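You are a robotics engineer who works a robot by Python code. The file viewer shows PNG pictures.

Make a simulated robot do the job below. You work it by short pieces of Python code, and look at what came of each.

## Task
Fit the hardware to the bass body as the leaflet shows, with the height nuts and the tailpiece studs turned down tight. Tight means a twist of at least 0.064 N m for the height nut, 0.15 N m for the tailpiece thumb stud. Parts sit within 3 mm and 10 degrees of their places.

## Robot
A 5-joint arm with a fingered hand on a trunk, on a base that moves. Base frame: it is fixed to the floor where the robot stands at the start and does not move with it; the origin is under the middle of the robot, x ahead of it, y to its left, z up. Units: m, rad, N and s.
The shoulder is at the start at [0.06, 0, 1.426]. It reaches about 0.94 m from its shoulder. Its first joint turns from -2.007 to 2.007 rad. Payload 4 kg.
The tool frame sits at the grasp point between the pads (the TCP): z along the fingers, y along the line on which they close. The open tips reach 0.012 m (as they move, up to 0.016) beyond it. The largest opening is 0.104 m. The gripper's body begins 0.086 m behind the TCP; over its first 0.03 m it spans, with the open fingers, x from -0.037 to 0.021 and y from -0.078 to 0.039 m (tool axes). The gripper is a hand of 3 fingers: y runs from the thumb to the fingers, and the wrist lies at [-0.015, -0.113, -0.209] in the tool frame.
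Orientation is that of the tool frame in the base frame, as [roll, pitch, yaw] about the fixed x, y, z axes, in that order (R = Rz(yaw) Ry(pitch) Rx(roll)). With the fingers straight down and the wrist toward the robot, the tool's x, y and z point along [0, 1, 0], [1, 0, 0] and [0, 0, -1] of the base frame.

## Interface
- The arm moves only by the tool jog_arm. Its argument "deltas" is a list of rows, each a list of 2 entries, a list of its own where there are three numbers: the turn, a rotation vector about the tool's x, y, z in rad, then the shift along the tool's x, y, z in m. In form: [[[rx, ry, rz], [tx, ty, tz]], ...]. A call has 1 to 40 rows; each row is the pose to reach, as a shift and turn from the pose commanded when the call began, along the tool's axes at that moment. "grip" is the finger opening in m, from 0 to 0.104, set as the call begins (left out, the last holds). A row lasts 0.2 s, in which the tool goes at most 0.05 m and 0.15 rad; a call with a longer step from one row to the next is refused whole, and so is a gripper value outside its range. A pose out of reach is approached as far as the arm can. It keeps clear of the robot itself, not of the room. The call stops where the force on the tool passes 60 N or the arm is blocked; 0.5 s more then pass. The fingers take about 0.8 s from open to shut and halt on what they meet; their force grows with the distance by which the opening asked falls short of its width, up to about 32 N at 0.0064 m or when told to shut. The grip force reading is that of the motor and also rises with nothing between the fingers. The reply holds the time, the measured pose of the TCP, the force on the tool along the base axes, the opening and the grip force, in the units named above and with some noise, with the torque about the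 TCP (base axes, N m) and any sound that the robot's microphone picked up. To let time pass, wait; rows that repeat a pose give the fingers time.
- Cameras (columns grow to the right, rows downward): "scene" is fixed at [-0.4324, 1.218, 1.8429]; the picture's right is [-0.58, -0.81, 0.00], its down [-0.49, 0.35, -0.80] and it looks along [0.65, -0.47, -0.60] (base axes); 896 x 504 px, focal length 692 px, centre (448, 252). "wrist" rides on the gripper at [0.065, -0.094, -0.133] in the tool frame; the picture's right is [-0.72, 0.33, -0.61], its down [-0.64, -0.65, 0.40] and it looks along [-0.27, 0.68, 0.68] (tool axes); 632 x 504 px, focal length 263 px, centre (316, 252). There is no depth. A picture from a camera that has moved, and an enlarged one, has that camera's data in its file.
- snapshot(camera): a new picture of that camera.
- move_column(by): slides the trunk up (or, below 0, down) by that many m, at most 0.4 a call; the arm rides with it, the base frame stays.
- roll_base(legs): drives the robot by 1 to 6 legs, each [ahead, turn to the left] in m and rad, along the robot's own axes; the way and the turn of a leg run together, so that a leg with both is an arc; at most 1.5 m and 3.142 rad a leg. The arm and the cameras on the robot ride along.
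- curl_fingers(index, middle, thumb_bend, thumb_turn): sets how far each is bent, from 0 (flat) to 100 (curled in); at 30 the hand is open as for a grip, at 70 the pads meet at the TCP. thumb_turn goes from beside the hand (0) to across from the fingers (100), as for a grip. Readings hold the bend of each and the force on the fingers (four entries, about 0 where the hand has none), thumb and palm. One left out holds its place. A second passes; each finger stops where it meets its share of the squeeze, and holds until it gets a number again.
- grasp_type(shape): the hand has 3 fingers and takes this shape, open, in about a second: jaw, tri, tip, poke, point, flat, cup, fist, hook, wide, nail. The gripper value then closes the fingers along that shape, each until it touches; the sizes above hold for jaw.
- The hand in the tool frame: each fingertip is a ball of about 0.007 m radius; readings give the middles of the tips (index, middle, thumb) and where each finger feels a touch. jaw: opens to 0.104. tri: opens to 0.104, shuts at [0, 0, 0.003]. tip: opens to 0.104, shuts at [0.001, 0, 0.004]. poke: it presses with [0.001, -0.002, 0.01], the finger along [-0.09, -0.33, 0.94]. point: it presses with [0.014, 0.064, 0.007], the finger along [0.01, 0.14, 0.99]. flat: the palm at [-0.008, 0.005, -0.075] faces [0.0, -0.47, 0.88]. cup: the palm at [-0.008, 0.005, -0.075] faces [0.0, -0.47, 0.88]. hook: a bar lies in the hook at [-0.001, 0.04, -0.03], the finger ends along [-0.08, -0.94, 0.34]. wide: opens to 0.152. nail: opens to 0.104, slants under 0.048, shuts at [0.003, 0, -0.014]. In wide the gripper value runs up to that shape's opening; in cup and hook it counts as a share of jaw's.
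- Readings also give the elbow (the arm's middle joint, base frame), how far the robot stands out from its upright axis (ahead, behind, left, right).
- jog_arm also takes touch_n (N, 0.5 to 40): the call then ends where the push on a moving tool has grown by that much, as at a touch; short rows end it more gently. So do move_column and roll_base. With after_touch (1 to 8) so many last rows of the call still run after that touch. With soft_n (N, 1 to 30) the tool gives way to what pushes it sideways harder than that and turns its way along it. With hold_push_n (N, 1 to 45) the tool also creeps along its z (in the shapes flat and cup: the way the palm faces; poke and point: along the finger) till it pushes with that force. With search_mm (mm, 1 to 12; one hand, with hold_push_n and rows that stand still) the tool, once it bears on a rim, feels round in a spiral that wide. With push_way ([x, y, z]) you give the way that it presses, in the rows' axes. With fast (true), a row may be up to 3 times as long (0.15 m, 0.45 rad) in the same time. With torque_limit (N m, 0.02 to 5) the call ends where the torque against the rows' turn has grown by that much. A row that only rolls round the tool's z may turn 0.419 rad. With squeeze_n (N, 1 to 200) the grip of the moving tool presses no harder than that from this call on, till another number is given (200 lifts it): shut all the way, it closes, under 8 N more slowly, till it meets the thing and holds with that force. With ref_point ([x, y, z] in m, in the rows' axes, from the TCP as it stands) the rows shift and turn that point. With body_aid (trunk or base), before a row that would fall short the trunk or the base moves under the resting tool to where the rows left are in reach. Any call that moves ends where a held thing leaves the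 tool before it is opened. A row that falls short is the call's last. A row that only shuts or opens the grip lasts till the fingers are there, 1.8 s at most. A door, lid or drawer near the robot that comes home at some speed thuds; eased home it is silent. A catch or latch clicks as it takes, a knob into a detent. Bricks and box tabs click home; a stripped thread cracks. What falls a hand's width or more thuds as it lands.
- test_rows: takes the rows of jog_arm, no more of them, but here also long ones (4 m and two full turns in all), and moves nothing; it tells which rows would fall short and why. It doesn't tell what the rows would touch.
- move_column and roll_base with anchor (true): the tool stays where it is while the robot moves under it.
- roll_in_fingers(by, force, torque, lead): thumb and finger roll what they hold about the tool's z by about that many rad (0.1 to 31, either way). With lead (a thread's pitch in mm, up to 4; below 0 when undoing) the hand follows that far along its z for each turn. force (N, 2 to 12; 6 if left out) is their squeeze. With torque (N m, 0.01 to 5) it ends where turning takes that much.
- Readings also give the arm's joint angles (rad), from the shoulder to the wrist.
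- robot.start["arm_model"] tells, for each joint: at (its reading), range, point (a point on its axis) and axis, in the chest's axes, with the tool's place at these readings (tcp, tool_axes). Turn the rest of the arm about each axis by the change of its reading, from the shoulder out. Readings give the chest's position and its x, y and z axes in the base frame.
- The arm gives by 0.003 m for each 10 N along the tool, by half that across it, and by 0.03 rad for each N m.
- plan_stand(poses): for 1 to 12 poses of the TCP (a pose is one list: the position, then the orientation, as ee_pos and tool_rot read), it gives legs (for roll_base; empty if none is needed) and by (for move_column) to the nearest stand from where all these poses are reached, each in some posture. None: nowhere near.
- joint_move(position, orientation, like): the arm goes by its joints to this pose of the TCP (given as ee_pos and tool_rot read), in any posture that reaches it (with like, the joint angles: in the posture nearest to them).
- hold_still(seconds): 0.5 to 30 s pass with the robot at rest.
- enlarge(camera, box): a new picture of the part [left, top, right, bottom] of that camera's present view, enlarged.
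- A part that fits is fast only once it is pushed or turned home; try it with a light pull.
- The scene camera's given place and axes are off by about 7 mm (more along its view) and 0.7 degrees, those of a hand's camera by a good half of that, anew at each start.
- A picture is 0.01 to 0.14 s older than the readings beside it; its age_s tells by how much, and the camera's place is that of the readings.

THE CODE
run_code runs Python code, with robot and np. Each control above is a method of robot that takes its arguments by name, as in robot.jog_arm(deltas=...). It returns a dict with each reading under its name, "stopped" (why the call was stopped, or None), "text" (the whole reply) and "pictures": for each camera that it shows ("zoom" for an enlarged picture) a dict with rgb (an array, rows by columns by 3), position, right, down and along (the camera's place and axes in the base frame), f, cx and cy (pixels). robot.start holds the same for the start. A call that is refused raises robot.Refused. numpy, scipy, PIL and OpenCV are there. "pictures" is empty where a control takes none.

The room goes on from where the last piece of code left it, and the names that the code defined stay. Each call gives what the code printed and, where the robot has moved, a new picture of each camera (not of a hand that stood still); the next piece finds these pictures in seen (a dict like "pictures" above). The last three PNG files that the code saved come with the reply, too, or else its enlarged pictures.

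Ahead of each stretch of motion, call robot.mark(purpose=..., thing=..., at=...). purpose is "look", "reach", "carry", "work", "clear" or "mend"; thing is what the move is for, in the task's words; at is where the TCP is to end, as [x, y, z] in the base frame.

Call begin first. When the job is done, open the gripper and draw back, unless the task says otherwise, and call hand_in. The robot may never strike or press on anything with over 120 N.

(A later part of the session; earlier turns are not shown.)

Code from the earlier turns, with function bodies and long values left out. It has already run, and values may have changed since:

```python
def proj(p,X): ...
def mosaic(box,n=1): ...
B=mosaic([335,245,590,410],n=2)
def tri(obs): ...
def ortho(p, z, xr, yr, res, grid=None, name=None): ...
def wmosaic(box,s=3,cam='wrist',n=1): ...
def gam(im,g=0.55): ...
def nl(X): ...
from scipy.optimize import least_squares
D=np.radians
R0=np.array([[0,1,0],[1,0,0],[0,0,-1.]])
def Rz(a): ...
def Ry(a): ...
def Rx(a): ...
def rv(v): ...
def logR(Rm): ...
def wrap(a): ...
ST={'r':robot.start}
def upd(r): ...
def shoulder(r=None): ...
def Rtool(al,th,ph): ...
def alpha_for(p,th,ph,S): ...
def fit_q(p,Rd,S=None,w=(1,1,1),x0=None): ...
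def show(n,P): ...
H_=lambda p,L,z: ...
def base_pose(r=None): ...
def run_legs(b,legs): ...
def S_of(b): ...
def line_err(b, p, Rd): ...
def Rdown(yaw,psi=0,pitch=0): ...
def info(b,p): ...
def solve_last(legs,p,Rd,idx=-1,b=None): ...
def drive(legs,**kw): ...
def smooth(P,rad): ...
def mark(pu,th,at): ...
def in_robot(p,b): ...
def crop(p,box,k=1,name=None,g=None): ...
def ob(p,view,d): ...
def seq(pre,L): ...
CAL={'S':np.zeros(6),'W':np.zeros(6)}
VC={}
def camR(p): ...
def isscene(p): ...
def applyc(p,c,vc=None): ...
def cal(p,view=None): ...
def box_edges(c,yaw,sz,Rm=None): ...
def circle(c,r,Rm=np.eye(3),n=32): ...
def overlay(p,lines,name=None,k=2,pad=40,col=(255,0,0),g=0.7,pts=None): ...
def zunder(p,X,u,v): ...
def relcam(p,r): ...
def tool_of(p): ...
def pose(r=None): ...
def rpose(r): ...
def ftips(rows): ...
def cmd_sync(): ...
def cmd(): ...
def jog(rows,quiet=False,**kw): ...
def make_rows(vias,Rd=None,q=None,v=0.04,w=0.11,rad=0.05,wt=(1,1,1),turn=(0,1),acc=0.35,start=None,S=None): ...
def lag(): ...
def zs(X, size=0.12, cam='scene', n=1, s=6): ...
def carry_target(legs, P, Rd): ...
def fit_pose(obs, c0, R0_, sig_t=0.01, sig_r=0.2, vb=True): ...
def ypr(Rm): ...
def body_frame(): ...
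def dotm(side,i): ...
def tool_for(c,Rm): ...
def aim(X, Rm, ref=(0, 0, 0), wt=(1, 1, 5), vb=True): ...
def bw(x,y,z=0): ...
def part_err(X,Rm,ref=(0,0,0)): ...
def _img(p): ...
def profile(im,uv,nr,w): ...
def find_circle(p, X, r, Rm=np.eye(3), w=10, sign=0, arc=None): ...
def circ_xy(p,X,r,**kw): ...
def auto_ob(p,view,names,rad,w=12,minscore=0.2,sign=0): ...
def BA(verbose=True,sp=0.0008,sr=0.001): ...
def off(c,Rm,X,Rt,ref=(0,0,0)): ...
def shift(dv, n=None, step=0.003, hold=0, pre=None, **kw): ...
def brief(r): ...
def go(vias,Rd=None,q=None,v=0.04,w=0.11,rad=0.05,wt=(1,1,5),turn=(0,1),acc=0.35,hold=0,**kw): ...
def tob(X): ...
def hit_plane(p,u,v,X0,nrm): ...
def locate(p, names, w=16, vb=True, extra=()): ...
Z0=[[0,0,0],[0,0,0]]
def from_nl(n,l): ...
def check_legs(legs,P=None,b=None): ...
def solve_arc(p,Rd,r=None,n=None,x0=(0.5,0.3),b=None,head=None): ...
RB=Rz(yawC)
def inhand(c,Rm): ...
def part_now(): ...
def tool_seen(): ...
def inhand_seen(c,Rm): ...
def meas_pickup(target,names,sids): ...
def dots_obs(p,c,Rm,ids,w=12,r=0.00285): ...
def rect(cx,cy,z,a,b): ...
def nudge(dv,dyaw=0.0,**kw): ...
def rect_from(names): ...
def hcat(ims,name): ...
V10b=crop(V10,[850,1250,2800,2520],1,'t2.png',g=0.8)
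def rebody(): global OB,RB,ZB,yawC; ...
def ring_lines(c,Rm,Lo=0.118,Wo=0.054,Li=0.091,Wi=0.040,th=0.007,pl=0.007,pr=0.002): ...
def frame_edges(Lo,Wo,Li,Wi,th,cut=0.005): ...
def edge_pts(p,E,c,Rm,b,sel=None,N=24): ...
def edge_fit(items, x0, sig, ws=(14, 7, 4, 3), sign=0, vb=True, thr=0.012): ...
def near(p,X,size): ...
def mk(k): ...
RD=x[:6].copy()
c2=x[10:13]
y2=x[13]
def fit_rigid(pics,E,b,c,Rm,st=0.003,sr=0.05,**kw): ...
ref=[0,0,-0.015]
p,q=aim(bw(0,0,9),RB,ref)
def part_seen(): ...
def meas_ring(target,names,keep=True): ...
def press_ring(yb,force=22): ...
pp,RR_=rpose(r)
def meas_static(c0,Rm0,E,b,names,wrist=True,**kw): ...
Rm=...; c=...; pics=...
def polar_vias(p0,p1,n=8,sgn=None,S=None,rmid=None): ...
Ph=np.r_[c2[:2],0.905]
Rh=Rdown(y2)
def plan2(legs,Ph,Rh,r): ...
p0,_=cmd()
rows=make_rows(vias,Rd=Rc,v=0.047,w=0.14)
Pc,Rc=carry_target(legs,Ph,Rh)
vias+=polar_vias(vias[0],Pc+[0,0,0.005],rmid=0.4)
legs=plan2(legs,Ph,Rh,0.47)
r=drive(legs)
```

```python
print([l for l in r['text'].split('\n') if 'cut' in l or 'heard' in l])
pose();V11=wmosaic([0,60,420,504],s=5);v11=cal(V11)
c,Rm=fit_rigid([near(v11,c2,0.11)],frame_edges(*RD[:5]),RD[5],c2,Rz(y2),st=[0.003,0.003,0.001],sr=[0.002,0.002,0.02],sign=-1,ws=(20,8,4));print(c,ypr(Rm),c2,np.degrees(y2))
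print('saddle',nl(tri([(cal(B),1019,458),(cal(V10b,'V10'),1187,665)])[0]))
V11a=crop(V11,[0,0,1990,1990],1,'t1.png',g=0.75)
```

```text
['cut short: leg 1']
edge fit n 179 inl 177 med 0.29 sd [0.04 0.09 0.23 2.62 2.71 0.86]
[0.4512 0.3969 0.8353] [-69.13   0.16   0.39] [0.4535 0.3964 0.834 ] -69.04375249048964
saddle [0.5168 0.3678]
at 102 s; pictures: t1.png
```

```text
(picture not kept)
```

```python
k=1990/1932
ob(V11a,'V11',{n:(u*k,v*k) for n,(u,v) in {'sp2':(184,285),'p3':(225,655),'rh1':(1189,157),'rh2':(1417,109),'pinB':(1616,249),'pinS':(1686,342),'jFL':(1582,694),'jFR':(1759,500),'jNR':(1875,642),'pbN':(491,756),'rkN':(676,1417),'rkF':(452,1198),'brR':(1535,1805),'r2FR':(1317,1039),'r2NR':(1463,1160),'r2FL':(1043,1472)}.items()})
sd=BA();rebody()
c2n,y2n=rect_from(['r2NL','r2NR','r2FL','r2FR']);print(c2n,np.degrees(y2n))
pp,RR_=pose();w=np.array(ST['w']['position']);print(pp+VC['V11'][:3],cmd()[0],ST['r']['ee_pos'])
```

```text
rms 0.6189054479747262
S [  1.8363  -3.5105   3.909    4.8352 -12.1106  -9.6003] [1.2427 1.0853 1.3368 0.6734 0.8247 0.7313]
W [ 0.58    0.8513  1.5775 -1.206   1.3845  2.352 ] [0.3287 0.334  0.559  0.734  0.6597 0.7488]
V0 [-0.1762  0.1786  1.106  -0.3368 -0.4662  0.0422]
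V1 [-0.3592  0.5195  0.5481 -1.1688  0.9588  0.5838]
V10 [-0.158  -0.3372 -0.6432  0.9362 -0.1231 -0.7246]
V11 [ 1.6407 -0.3443 -0.2673  0.5811  0.1325  0.6037]
V2 [-0.5918  0.5286 -0.0518 -0.0899 -0.5723  0.7198]
V4 [-1.067   0.1727 -0.6004 -0.2297 -0.6426 -2.03  ]
V5 [-0.0077 -0.5682 -0.2705  1.3388  0.2077  1.2974]
V6 [ 0.137   0.3658  0.9569  0.5252  0.1253 -1.1171]
V8 [ 0.9558 -0.4752 -0.5419 -0.1158 -0.1667  0.5307]
[('S', 'r2NR', [1.3, -3.5]), ('V0', 'r1NL', [-2.8, -3.8]), ('V1', 'r2NL', [-4.0, -0.9]), ('V1', 'r2FR', [0.3, 3.0]), ('V4', 'pbN', [-2.9, -0.5])]
body res mm [ 0.    0.09  0.32 -0.1  -0.05  0.02 -0.02 -0.03 -0.22  0.13 -0.03  0.02 -0.01 -0.06  0.01 -0.06]
[0.3613 1.048  0.8644] 13.897787654722029
[0.4529 0.3969 0.834 ] -68.9281413616002
[0.4575 0.4052 0.9097] [0.4566 0.4062 0.9095] [0.4567, 0.4048, 0.9093]
at 102 s; pictures: scene, wrist
```

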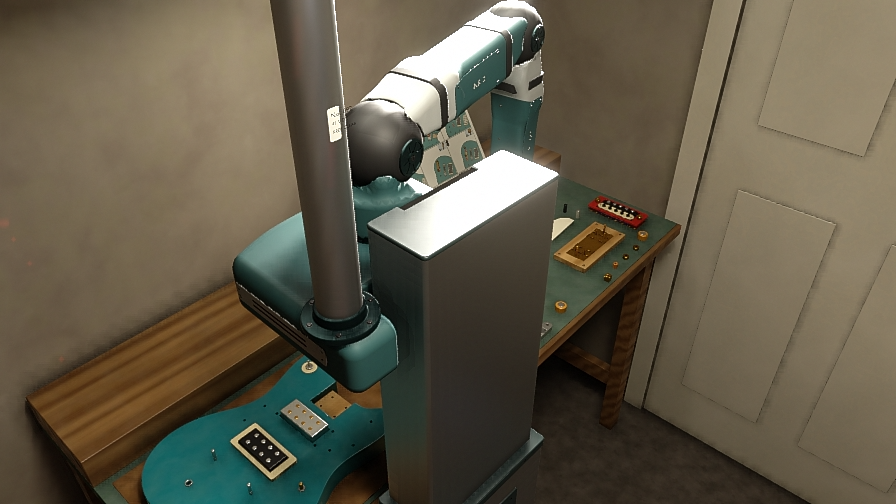

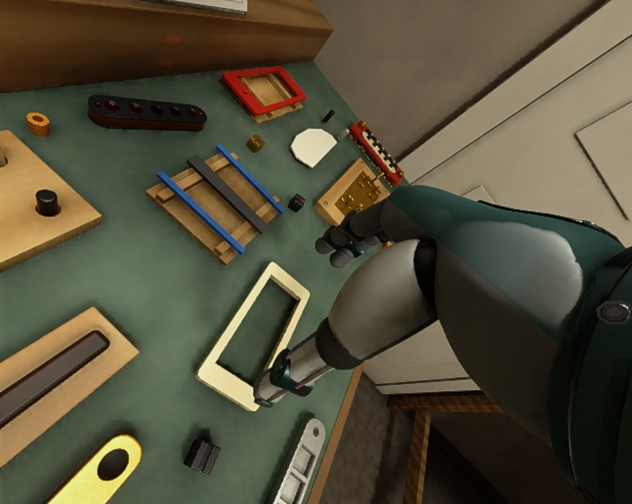

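```python
c2=np.r_[c2n[:2],0.834];y2=D(-69.0)
tg=np.r_[c2[:2],0.8333]+Rz(y2)@[0.0005,0.0003,0]
mark('reach','pickup ring',tg)
r=go([tg+[0,0,0.045],tg],Rd=Rz(y2)@Ry(D(-0.6))@R0,v=0.022,rad=0.03,grip=0.128);print(r['fingertips'])
r=jog([Z0]*5,grip=0.0,squeeze_n=10);print(r['fingertips'],r['bend'])
pp,RR_=cmd();print(pp+np.array(r['fingertips'])@RR_.T)
ST['ih']=(RR_.T@(c2-pp),RR_.T@Rz(y2))
Rh=RB@ST['ih'][1].T;Ph=bw(0,-88,45)
legs=solve_arc(Ph,Rh,n=0.1,x0=(-0.3,-0.5))
Pc,Rc=carry_target(legs,Ph,Rh);check_legs(legs,Pc)
```

```text
t 104.0 p [0.4549 0.3943 0.8329] yawY -68.97 z [ 0.0014 -0.0119] F [0.3, -0.9, -0.3] T [-0.01, 0.02, -0.03] gap 0.1280 gf 0.0 ff [0.0, 0.0, 0.0, 0.1, 0.0, 0.0] | 
[[0.0057, 0.0702, -0.0042], [-0.0107, 0.0713, -0.0029], [0.0006, -0.0707, -0.0057]]
t 105.5 p [0.455  0.3943 0.8333] yawY -68.97 z [ 0.0032 -0.0112] F [0.2, -0.4, 1.4] T [0.04, 0.02, -0.03] gap 0.1144 gf 9.9 ff [6.5, 4.3, 0.1, 0.0, 10.7, 0.0] | mean force: [-0.1, 0.17, 0.68] / touch: [[0.0063, 0.0589, -0.0006], [-0.011, 0.058, 0.0009], [-0.0002, -0.0594, -0.0021]]
[[0.0057, 0.063, -0.0008], [-0.0113, 0.0631, 0.0026], [-0.0002, -0.0653, -0.0007]] [28.0, 28.0, 18.0, 98.0]
[[0.4813 0.3398 0.8347]
 [0.4655 0.3336 0.8314]
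 [0.4298 0.4575 0.8333]]
legs [[-0.334, -0.686]] [-0.  0.]
base nl [0.1    0.8686] head -41.0 r 0.458 q1 42.6
  clear {'legL': 0.055, 'legR': 0.646, 'wall': 0.789, 'edge': 0.058, 'stool': 0.305}
  hand nl [[0.81, 1.05], [0.77, 0.98], [0.72, 0.93], [0.67, 0.88], [0.6, 0.84]]
at 106 s; pictures: scene, wrist
```

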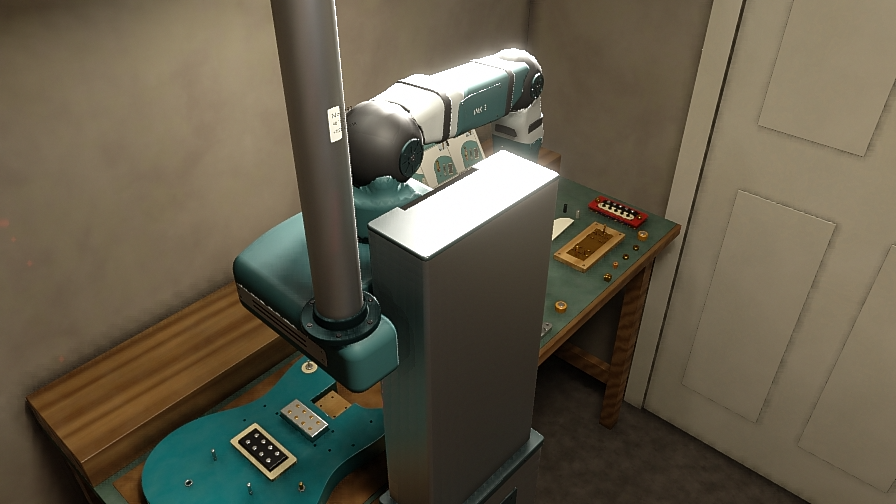

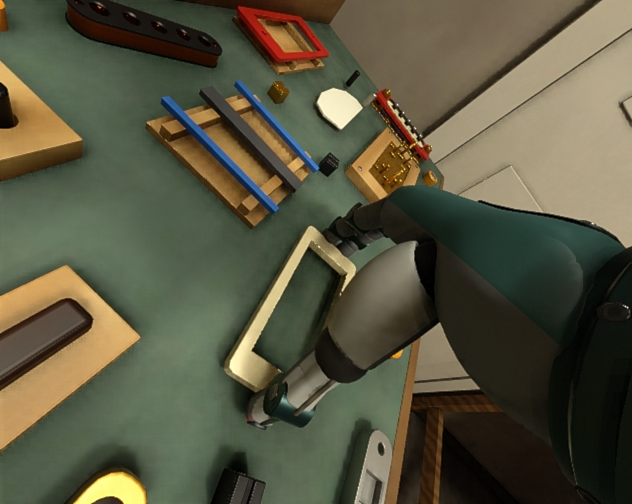

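```python
mark('carry','pickup ring',bw(0,-88,7))
p0,_=cmd()
r=go([p0+[0,0,0.085]],v=0.03,acc=0.3)
assert not r['stopped'] and r['finger_gap']>0.105
legs=solve_arc(Ph,Rh,n=0.1,x0=legs[0]);check_legs(legs,cmd()[0]);r=drive(legs);print(line_err(base_pose(),Ph,Rh))
p0,_=cmd();ref=[0,0,-0.015]
p,q=aim(bw(0,-88,14),RB,ref)
vias=polar_vias(p0,p+[0,0,0.025],n=4,rmid=0.43)+[p]
r=go(vias,q=q,v=0.042,w=0.12,rad=0.04)
c,Rm,e=meas_ring(bw(0,-88),['buF','th1','th2','pg1','pg2'])
```

```text
t 106.8 p [0.454  0.3952 0.8697] yawY -68.97 z [ 0.0014 -0.0119] F [-0.4, 0.0, -0.9] T [0.03, -0.02, -0.02] gap 0.0932 gf 0.1 ff [0.0, 0.1, 0.0, 0.0, 0.1, 0.0] STOPPED: stopped in row 5: the held thing left the tool; the commanded pose is now the measured one | stopped in row 5: the held thing left the tool; the commanded pose is now the measured one
Traceback (most recent call last):
  File "code77", line 5, in <module>
    assert not r['stopped'] and r['finger_gap']>0.105
           ^^^^^^^^^^^^^^^^^^^^^^^^^^^^^^^^^^^^^^^^^^
AssertionError
at 107 s; pictures: scene, wrist
```

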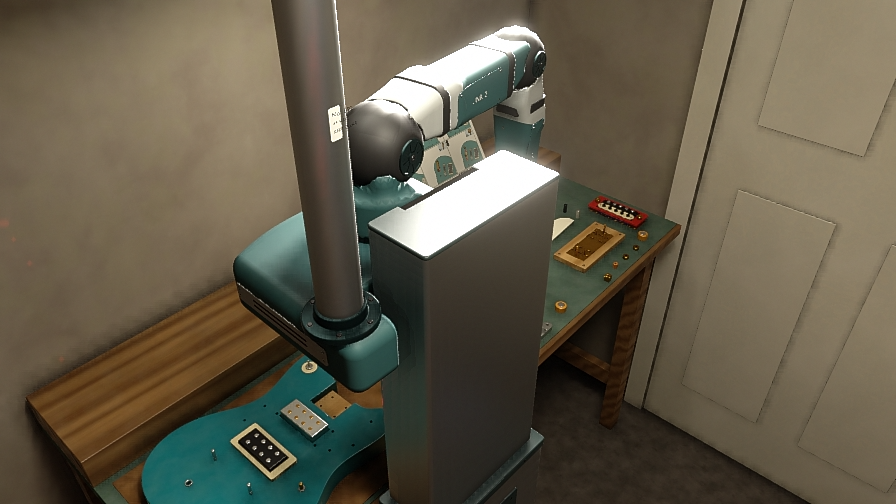

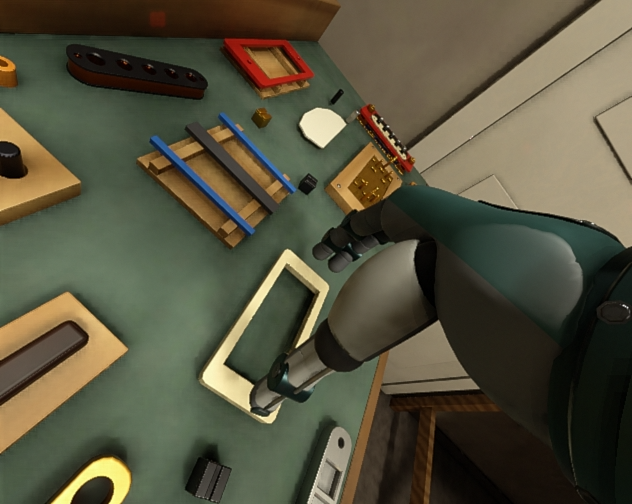

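```python
pose();Vx=wmosaic([100,130,420,504],s=5)
def locate_pts(p,pts,vb=True):
    def res(x):
        q=applyc(p,CAL['W'],x);return np.r_[np.concatenate([proj(q,X)-uv for X,uv in pts])/0.8,x[:3]/0.0008,x[3:]/0.001]
    s=least_squares(res,np.zeros(6),x_scale=0.001,loss='cauchy',f_scale=2)
    if vb: print('  locate',np.round(s.x*1000,2),'res',np.round(s.fun[:-6]*0.8,1))
    VC['now']=s.x;return applyc(p,CAL['W'],s.x)
vx=cal(Vx)
c,Rm=fit_rigid([near(vx,c2,0.12)],frame_edges(*RD[:5]),RD[5],c2,Rz(y2),st=[0.01,0.01,0.001],sr=[0.01,0.01,0.1],sign=-1,ws=(35,20,8,4));print(c,ypr(Rm),c2)
hcat([overlay(vx,ring_lines(c,Rm,th=0.008),k=1,pad=300)],'t1.png')
```

```text
edge fit n 147 inl 139 med 0.38 sd [0.04 0.07 0.16 2.55 2.77 0.93]
[0.4501 0.3967 0.8351] [-70.59   0.17   0.5 ] [0.4529 0.3969 0.834 ]
at 109 s; pictures: t1.png
```

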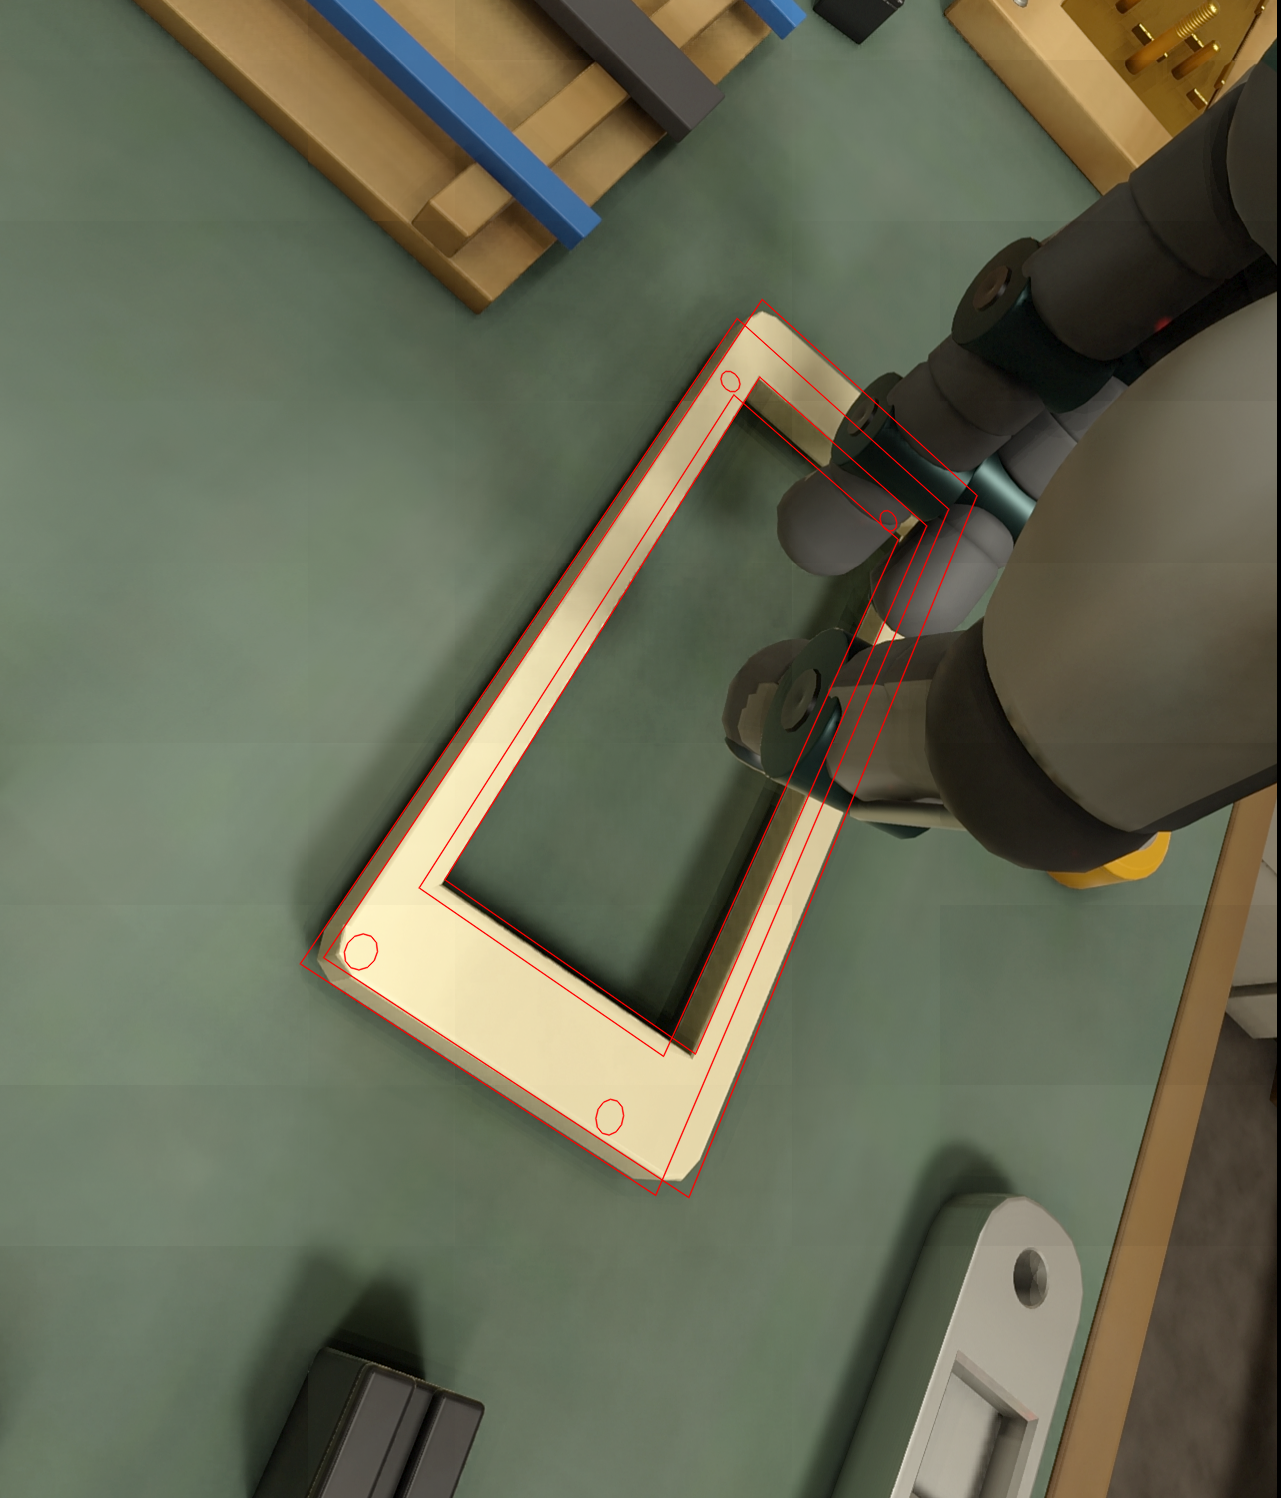

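```python
c2=np.array([0.4505,0.3961,0.834]);y2=D(-70.5)
tg=np.r_[c2[:2],0.8312]+Rz(y2)@[0.0,0.0003,0]
mark('mend','pickup ring',tg)
rows=make_rows([tg+[0,0,0.02],tg],Rd=Rz(y2)@Ry(D(-0.6))@R0,v=0.012,rad=0.015,wt=(1,1,5))
r=jog([Z0]*3+rows,grip=0.128);print(r['fingertips'])
assert r['finger_gap']>0.124 and abs(r['contact_force'][2])<3
r=jog([Z0]*5,grip=0.0,squeeze_n=10);print(r['fingertips'],r['bend'])
pp,RR_=cmd();print(pp+np.array(r['fingertips'])@RR_.T)
ST['ih']=(RR_.T@(c2-pp),RR_.T@Rz(y2))
mark('carry','pickup ring',bw(0,-88,7))
r=go([pp+[0,0,0.087]],v=0.025,acc=0.2);print(r['fingertips'])
```

```text
orient residual deg [ 0.1889 -0.5078  0.0153]
t 112.1 p [0.457  0.3822 0.8349] yawY -70.29 z [0.0077 0.0021] F [0.2, -0.1, 9.4] T [0.65, 0.24, 0.01] gap 0.1278 gf 0.1 ff [0.1, 0.0, 0.0, 0.0, 9.3, 0.1] | touch: [-, -, [0.0008, -0.0724, 0.0003]]
[[0.0055, 0.0719, -0.0053], [-0.0112, 0.0707, -0.0031], [0.0004, -0.0724, -0.0039]]
Traceback (most recent call last):
  File "code79", line 7, in <module>
    assert r['finger_gap']>0.124 and abs(r['contact_force'][2])<3
           ^^^^^^^^^^^^^^^^^^^^^^^^^^^^^^^^^^^^^^^^^^^^^^^^^^^^^^
AssertionError
at 112 s; pictures: scene, wrist
```

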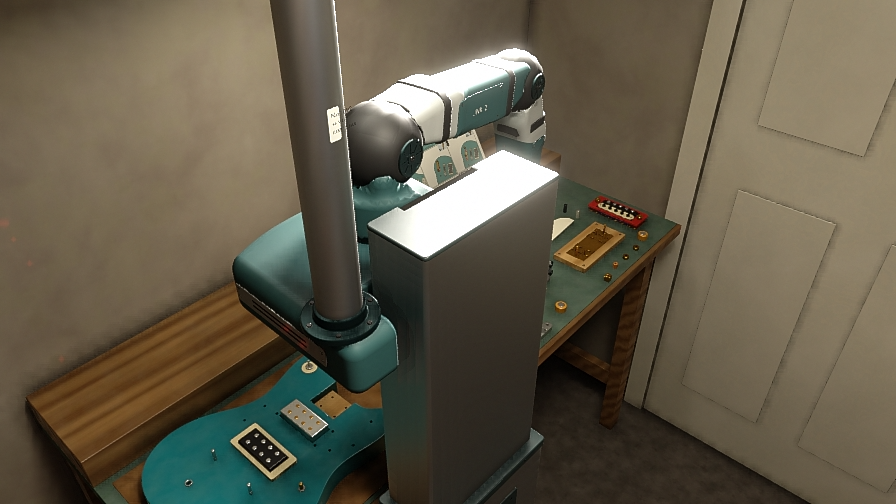

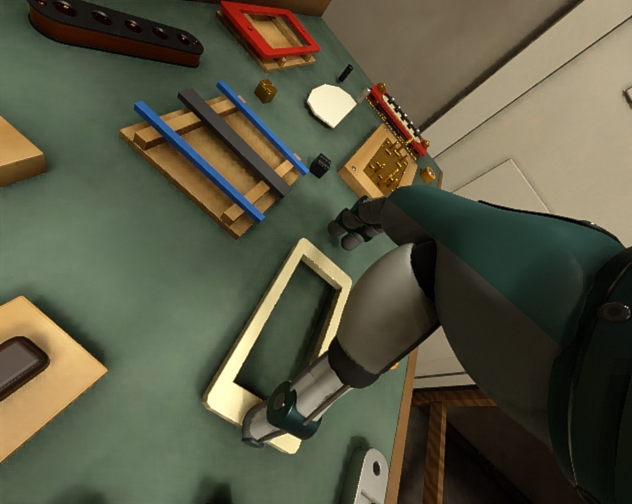

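```python
def cmd_sync():
    rws=[([0,0,0],[0.0003,-0.2003,-0.1]),([0,0,3.14],[0.8,0.0007,0]),([3.14,0,0],[-0.8004,0,0.0004]),([0,3.14,0],[0,0.0002,-0.9])]
    Ws=[ftips([[a,b]])[0] for a,b in rws];p0,Rm0=rpose(ST['r'])
    def res(x):
        T=x[6:].reshape(3,3);Rm=rv(x[3:6])@Rm0
        return np.concatenate([(p0+x[:3]+(T@rv(a).T+b)@Rm.T-W).ravel() for (a,b),W in zip(rws,Ws)])
    s=least_squares(res,np.r_[np.zeros(6),np.ravel(ST['r']['fingertips'])]);assert np.abs(s.fun).max()<0.0015,s.fun
    ST['cmd']=(p0+s.x[:3],rv(s.x[3:6])@Rm0);ST['cmd_for']=ST['r'];return ST['cmd']
print(ST['cmd'][0],cmd_sync()[0])
pose();Vx=wmosaic([100,130,420,504],s=5);vx=cal(Vx)
c,Rm=fit_rigid([near(vx,c2,0.12)],frame_edges(*RD[:5]),RD[5],c2,Rz(y2),st=[0.01,0.01,0.0002],sr=[0.003,0.003,0.1],sign=-1,ws=(25,12,6,4));print(c,ypr(Rm),pose()[0])
```

```text
[0.4508 0.3962 0.8312] [0.4553 0.3824 0.8319]
edge fit n 148 inl 128 med 0.39 sd [0.04 0.05 0.13 1.85 2.16 0.84]
[0.451  0.3965 0.8362] [-70.53  -0.3    0.37] [0.4571 0.3818 0.8356]
at 112 s; pictures: scene, wrist, 966_zoom.png, 967_zoom.png, 968_zoom.png
```

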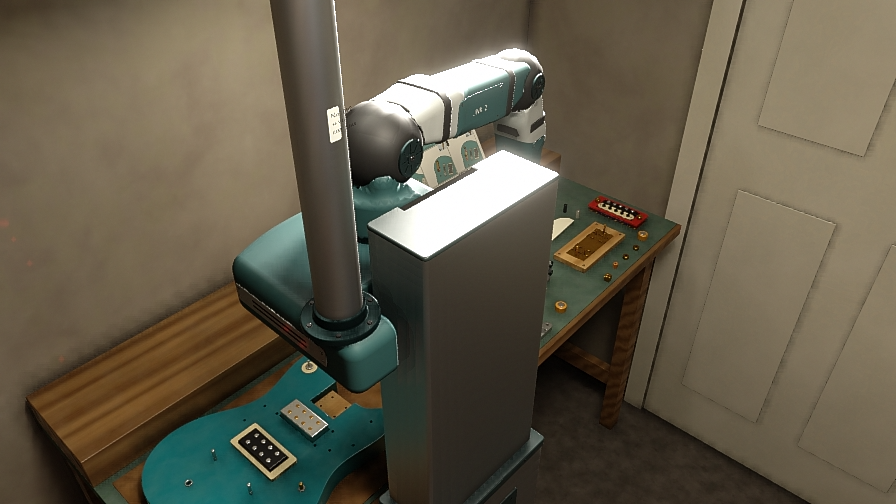

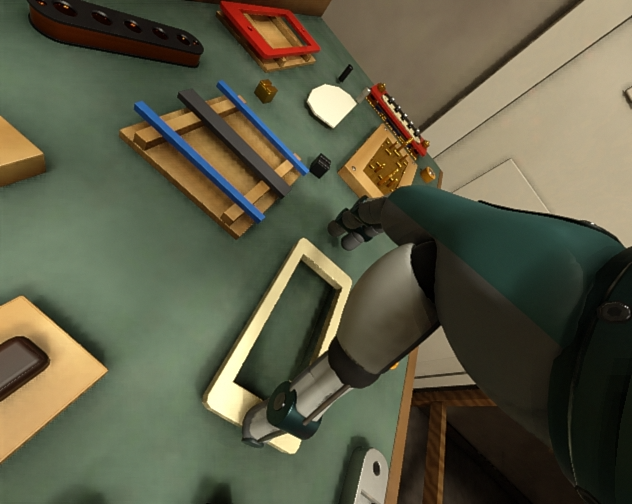

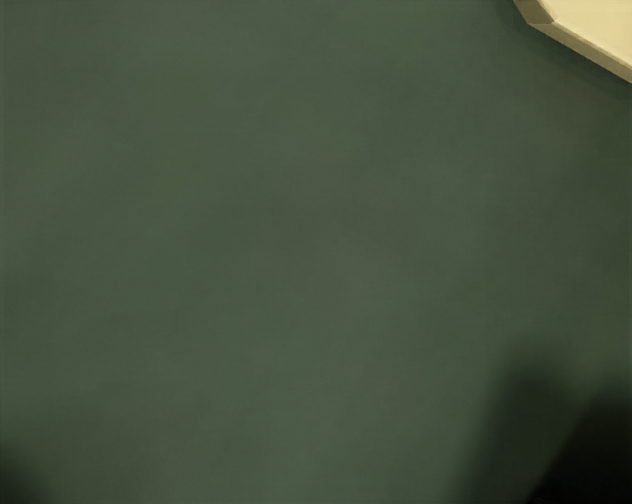

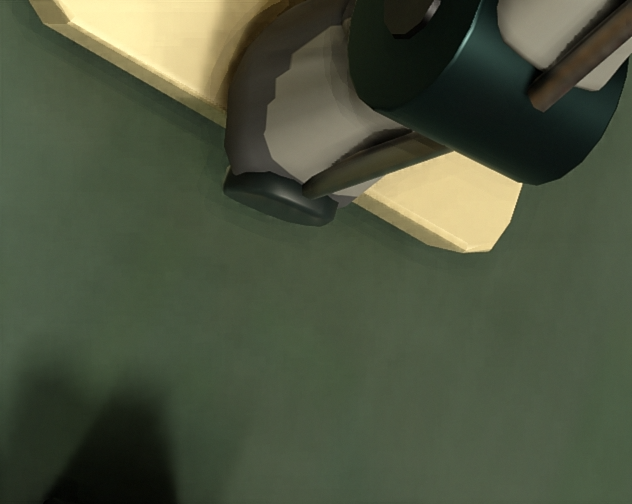

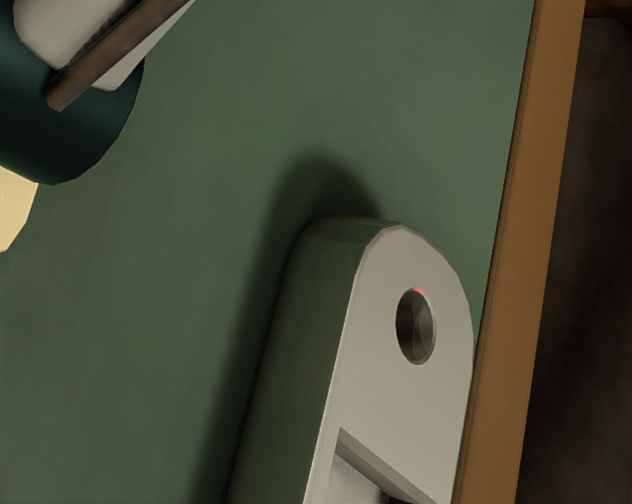

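```python
p0,_=cmd()
tg=np.array([0.4507,0.3962,0.8314])
mark('mend','pickup ring',tg)
r=go([p0+[0,0,0.014],tg+[0,0,0.014],tg],Rd=Rz(y2)@Ry(D(-0.6))@R0,v=0.01,rad=0.005,acc=0.5);print(r['fingertips'])
assert r['finger_gap']>0.124 and abs(r['contact_force'][2])<3 and max(r['finger forces'])<1
r=jog([Z0]*5,grip=0.0,squeeze_n=10);print(r['fingertips'],r['bend'])
pp,RR_=cmd();print(pp+np.array(r['fingertips'])@RR_.T)
ST['ih']=(RR_.T@(c2-pp),RR_.T@Rz(y2))
mark('carry','pickup ring',bw(0,-88,7))
r=go([pp+[0,0,0.087]],v=0.025,acc=0.2);print(r['fingertips'])
```

```text
orient residual deg [ 0.2219 -0.5919  0.0178]
t 113.5 p [0.4514 0.3962 0.8307] yawY -70.35 z [ 0.0108 -0.0063] F [0.5, 0.4, -0.3] T [-0.02, 0.02, -0.01] gap 0.1277 gf 0.0 ff [0.0, 0.0, 0.1, 0.0, 0.0, 0.0] | 
[[0.0055, 0.0719, -0.0053], [-0.0112, 0.0707, -0.0031], [0.0004, -0.0724, -0.0039]]
t 115.1 p [0.4515 0.3964 0.831 ] yawY -70.35 z [ 0.0108 -0.0063] F [-0.7, 0.7, 2.5] T [0.07, 0.02, -0.01] gap 0.1170 gf 10.1 ff [5.7, 3.4, 0.1, 0.0, 8.9, 0.1] | mean force: [0.09, -0.12, 0.5] / touch: [[0.0058, 0.0592, -0.0031], [-0.0104, 0.0588, 0.0009], [0.0, -0.0584, -0.0035]]
[[0.0064, 0.0648, -0.001], [-0.0114, 0.0648, 0.0005], [0.0, -0.0648, -0.0013]] [28.0, 27.0, 16.0, 97.0]
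[[0.4784 0.3373 0.8331]
 [0.4616 0.3313 0.8314]
 [0.429  0.4573 0.832 ]]
t 117.1 p [0.4504 0.3964 0.9195] yawY -70.30 z [ 0.012  -0.0069] F [-0.1, 0.2, -1.1] T [0.04, -0.01, -0.03] gap 0.1176 gf 10.0 ff [7.1, 4.5, 0.1, 0.0, 11.6, 0.1] | touch: [[0.0068, 0.059, -0.0022], [-0.0104, 0.0587, 0.0015], [0.0, -0.0591, -0.0033]]
[[0.0068, 0.0639, -0.0006], [-0.0114, 0.0648, 0.0005], [-0.0002, -0.0638, -0.0024]]
at 117 s; pictures: scene, wrist
```

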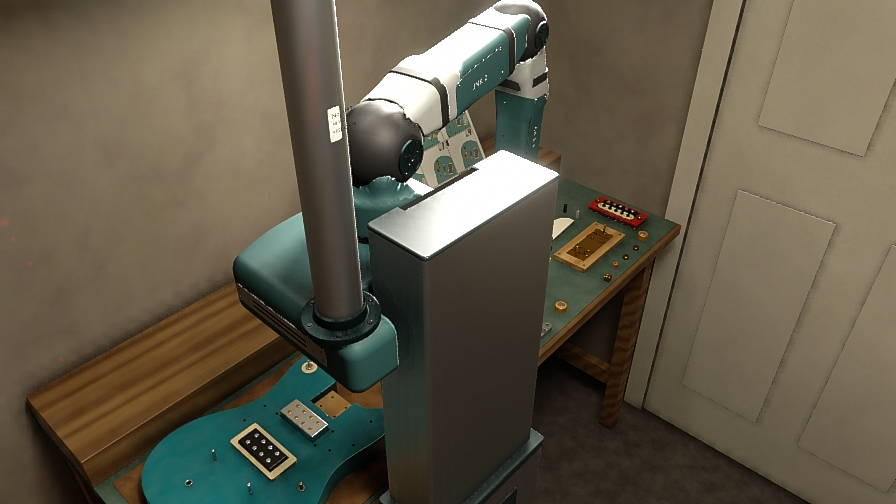

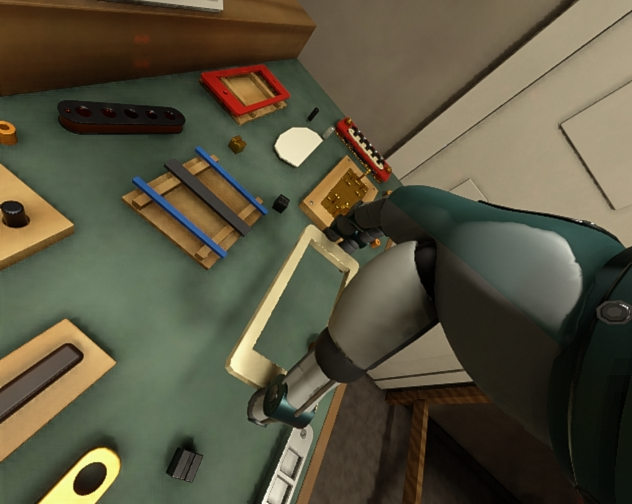

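```python
pose();VC['now']=np.zeros(6);Vx=wmosaic([200,210,380,410],s=5);vx=cal(Vx);c,Rm=part_seen()
c,Rm=fit_rigid([vx],frame_edges(*RD[:5]),RD[5],c,Rm,sign=-1,st=0.001,sr=0.03,ws=(20,8,4));inhand_seen(c,Rm)
Rh=RB@ST['ih'][1].T
legs=solve_arc(Ph,Rh,n=0.1,x0=legs[0]);check_legs(legs,cmd()[0]);r=drive(legs);print(line_err(base_pose(),Ph,Rh))
assert not r['stopped'] and r['finger_gap']>0.105
p0,_=cmd();ref=[0,0,-0.015]
p,q=aim(bw(-0.3,-88.1,11),RB,ref)
vias=polar_vias(p0,p+[0,0,0.03],n=4,rmid=0.43)+[p]
r=go(vias,q=q,v=0.04,w=0.11,rad=0.04,acc=0.25)
c,Rm,e=meas_ring(bw(-0.3,-88.1),['buF','th1','th2','pg1','pg2'])
```

```text
edge fit n 102 inl 92 med 0.12 sd [0.04 0.14 0.26 2.49 4.3  1.05]
in hand (seen) mm [-0.5   0.92 -3.25] [ 0.21 -3.27 -0.14] lag mm [-0.33 -1.66  0.46]
legs [[-0.314, -0.374]] [0. 0.]
base nl [0.1    0.8151] head -23.1 r 0.451 q1 29.6
  clear {'legL': 0.056, 'legR': 0.644, 'wall': 0.788, 'edge': 0.058, 'stool': 0.307}
  hand nl [[0.53, 0.28], [0.41, 0.27], [0.29, 0.28], [0.17, 0.3], [0.05, 0.33]]
t 119.5 p [-0.04    0.3298  0.918 ] yawY -92.01 z [ 0.0107 -0.01  ] F [0.3, 0.0, 0.2] T [0.02, -0.05, 0.02] gap 0.1181 gf 9.8 ff [6.6, 3.2, 0.0, 0.0, 9.9, 0.1] | touch: [[0.0057, 0.0594, -0.0024], [-0.0105, 0.0592, 0.0007], [0.0, -0.0587, -0.0026]]
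  base [-0.1049  0.8163 -0.1629] [0.0947 0.8175] -23.265925661709105
-0.002699336303625538
aim [0.3812 0.9629 0.8871] resid deg [-0.16 -0.05 -0.  ]
t 125.1 p [0.3792 0.962  0.8864] yawY 13.80 z [-0.0053  0.0533] F [0.8, 0.0, -0.3] T [0.02, -0.01, -0.01] gap 0.1161 gf 10.2 ff [6.2, 3.1, 0.0, 0.0, 9.2, 0.0] | touch: [[0.0065, 0.0585, -0.0016], [-0.0107, 0.0582, 0.0012], [0.0, -0.0602, -0.0026]]
  miss buF
  miss pg2
  locate [ 0.51 -0.37 -0.24 -0.09  0.04  0.11] res [ 0.  -0.1 -0.2  0.1  0.1 -0. ]
edge fit n 231 inl 202 med 0.39 sd [0.08 0.03 0.14 3.64 1.55 0.89]
off mm (body axes) [-2.18  0.52  9.93] deg [-0.82 -0.31 -0.21]
in hand (seen) mm [-0.84  0.   -1.58] [ 0.03 -3.89  0.15] lag mm [-1.35  0.94  0.61]
at 125 s; pictures: scene, wrist, t1.png
```

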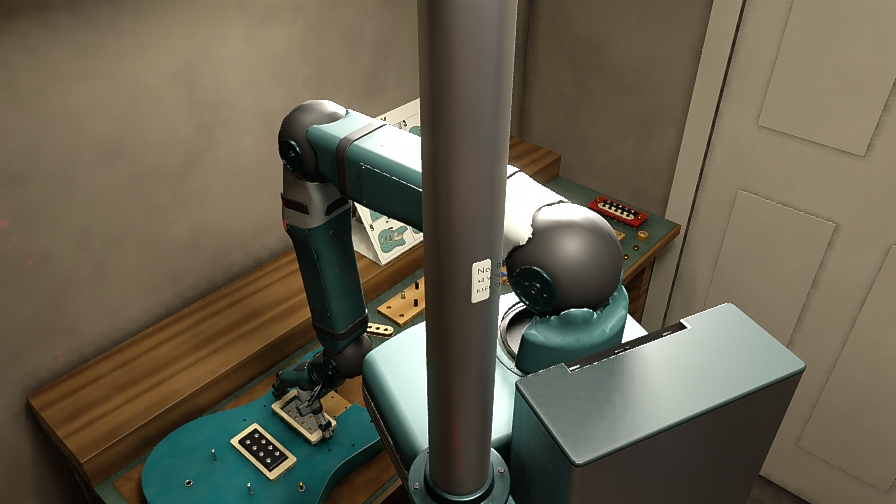

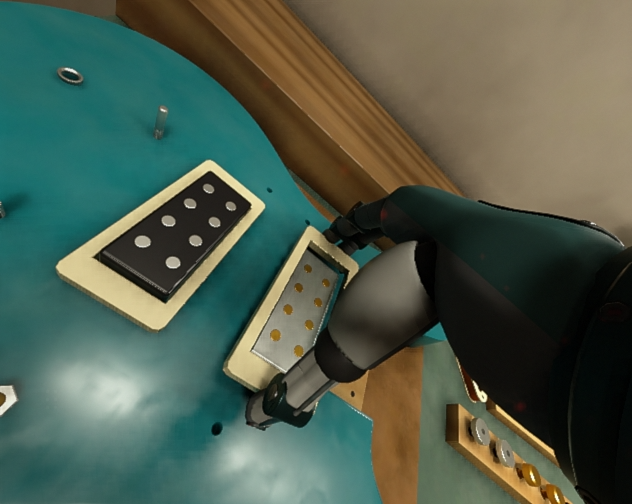

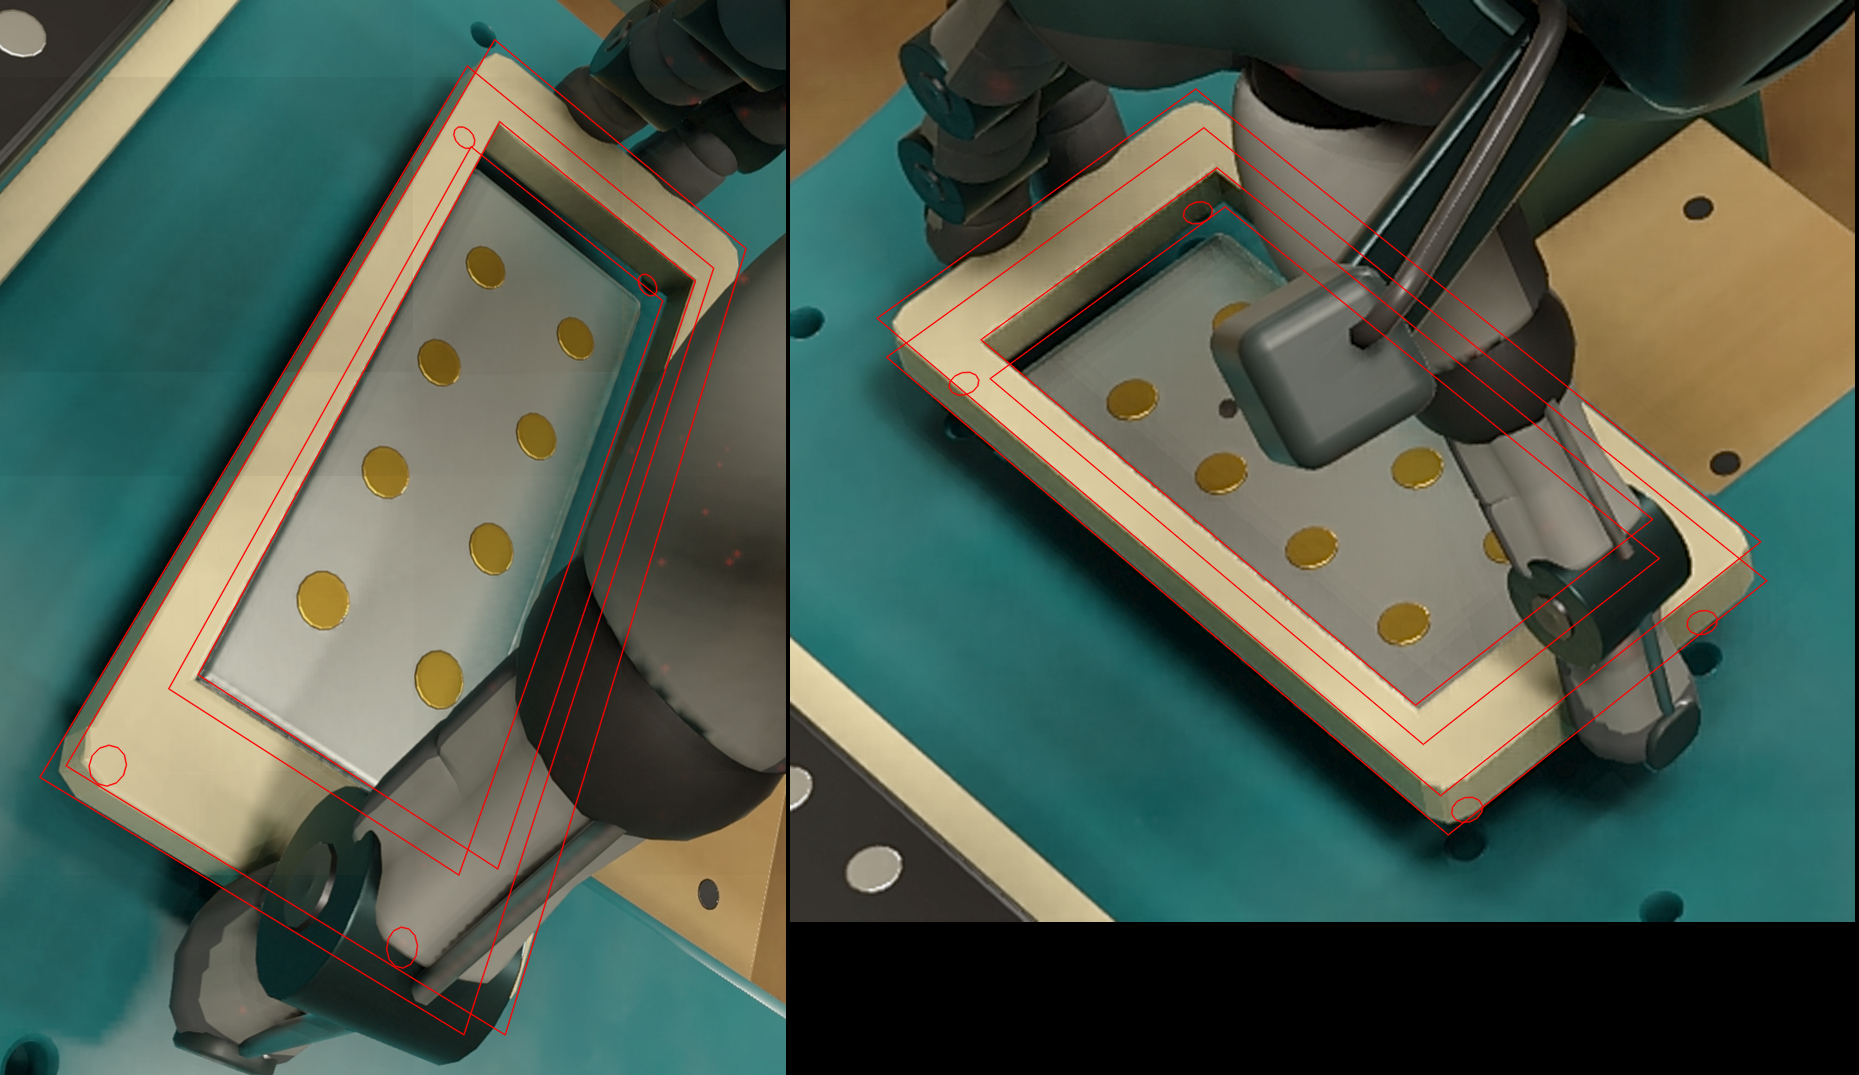

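```python
mark('work','pickup ring',bw(0,-88,8))
r=nudge(RB@[0.0021,-0.0005,-0.001],D(0.2),quiet=True)
z0=cmd()[0][2]
r=shift([0,0,-0.014],step=0.002,touch_n=4);print('down',(z0-cmd()[0][2])*1000)
c,Rm,e=meas_ring(bw(0,-88),['th1','th2','pg1'])
```

```text
orient residual deg [-0.3289 -0.1034 -0.0006]
t 128.1 p [0.3826 0.964  0.8767] yawY 13.80 z [-0.0075  0.0537] F [0.2, 0.1, 0.8] T [0.0, 0.0, 0.06] gap 0.1160 gf 10.2 ff [5.7, 3.2, 0.0, 0.0, 9.3, 0.1] STOPPED: stopped in row 7: the force on the tool changed by as much as was asked; the commanded pose now lies on the row's line, as far along as the tool got | touch: [[0.0067, 0.0581, -0.0014], [-0.0105, 0.0584, 0.0014], [-0.0009, -0.06, -0.0033]] / stopped in row 7: the force on the tool changed by as much as was asked; the commanded pose now lies on the row's line, as far along as the tool got
down 10.029009371829044
  locate [-0.4   0.28  0.71  0.04 -0.01  0.37] res [-0.1 -0.  -0.1 -0.2  0.1  0.1]
edge fit n 204 inl 180 med 0.3 sd [0.07 0.03 0.13 2.84 1.48 0.85]
off mm (body axes) [-0.01  0.06 -0.56] deg [-1.07 -0.15  0.02]
in hand (seen) mm [-0.83 -0.02 -1.66] [ 0.19 -4.24 -0.06] lag mm [-0.55  0.97  1.08]
at 128 s; pictures: scene, wrist, t1.png
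```

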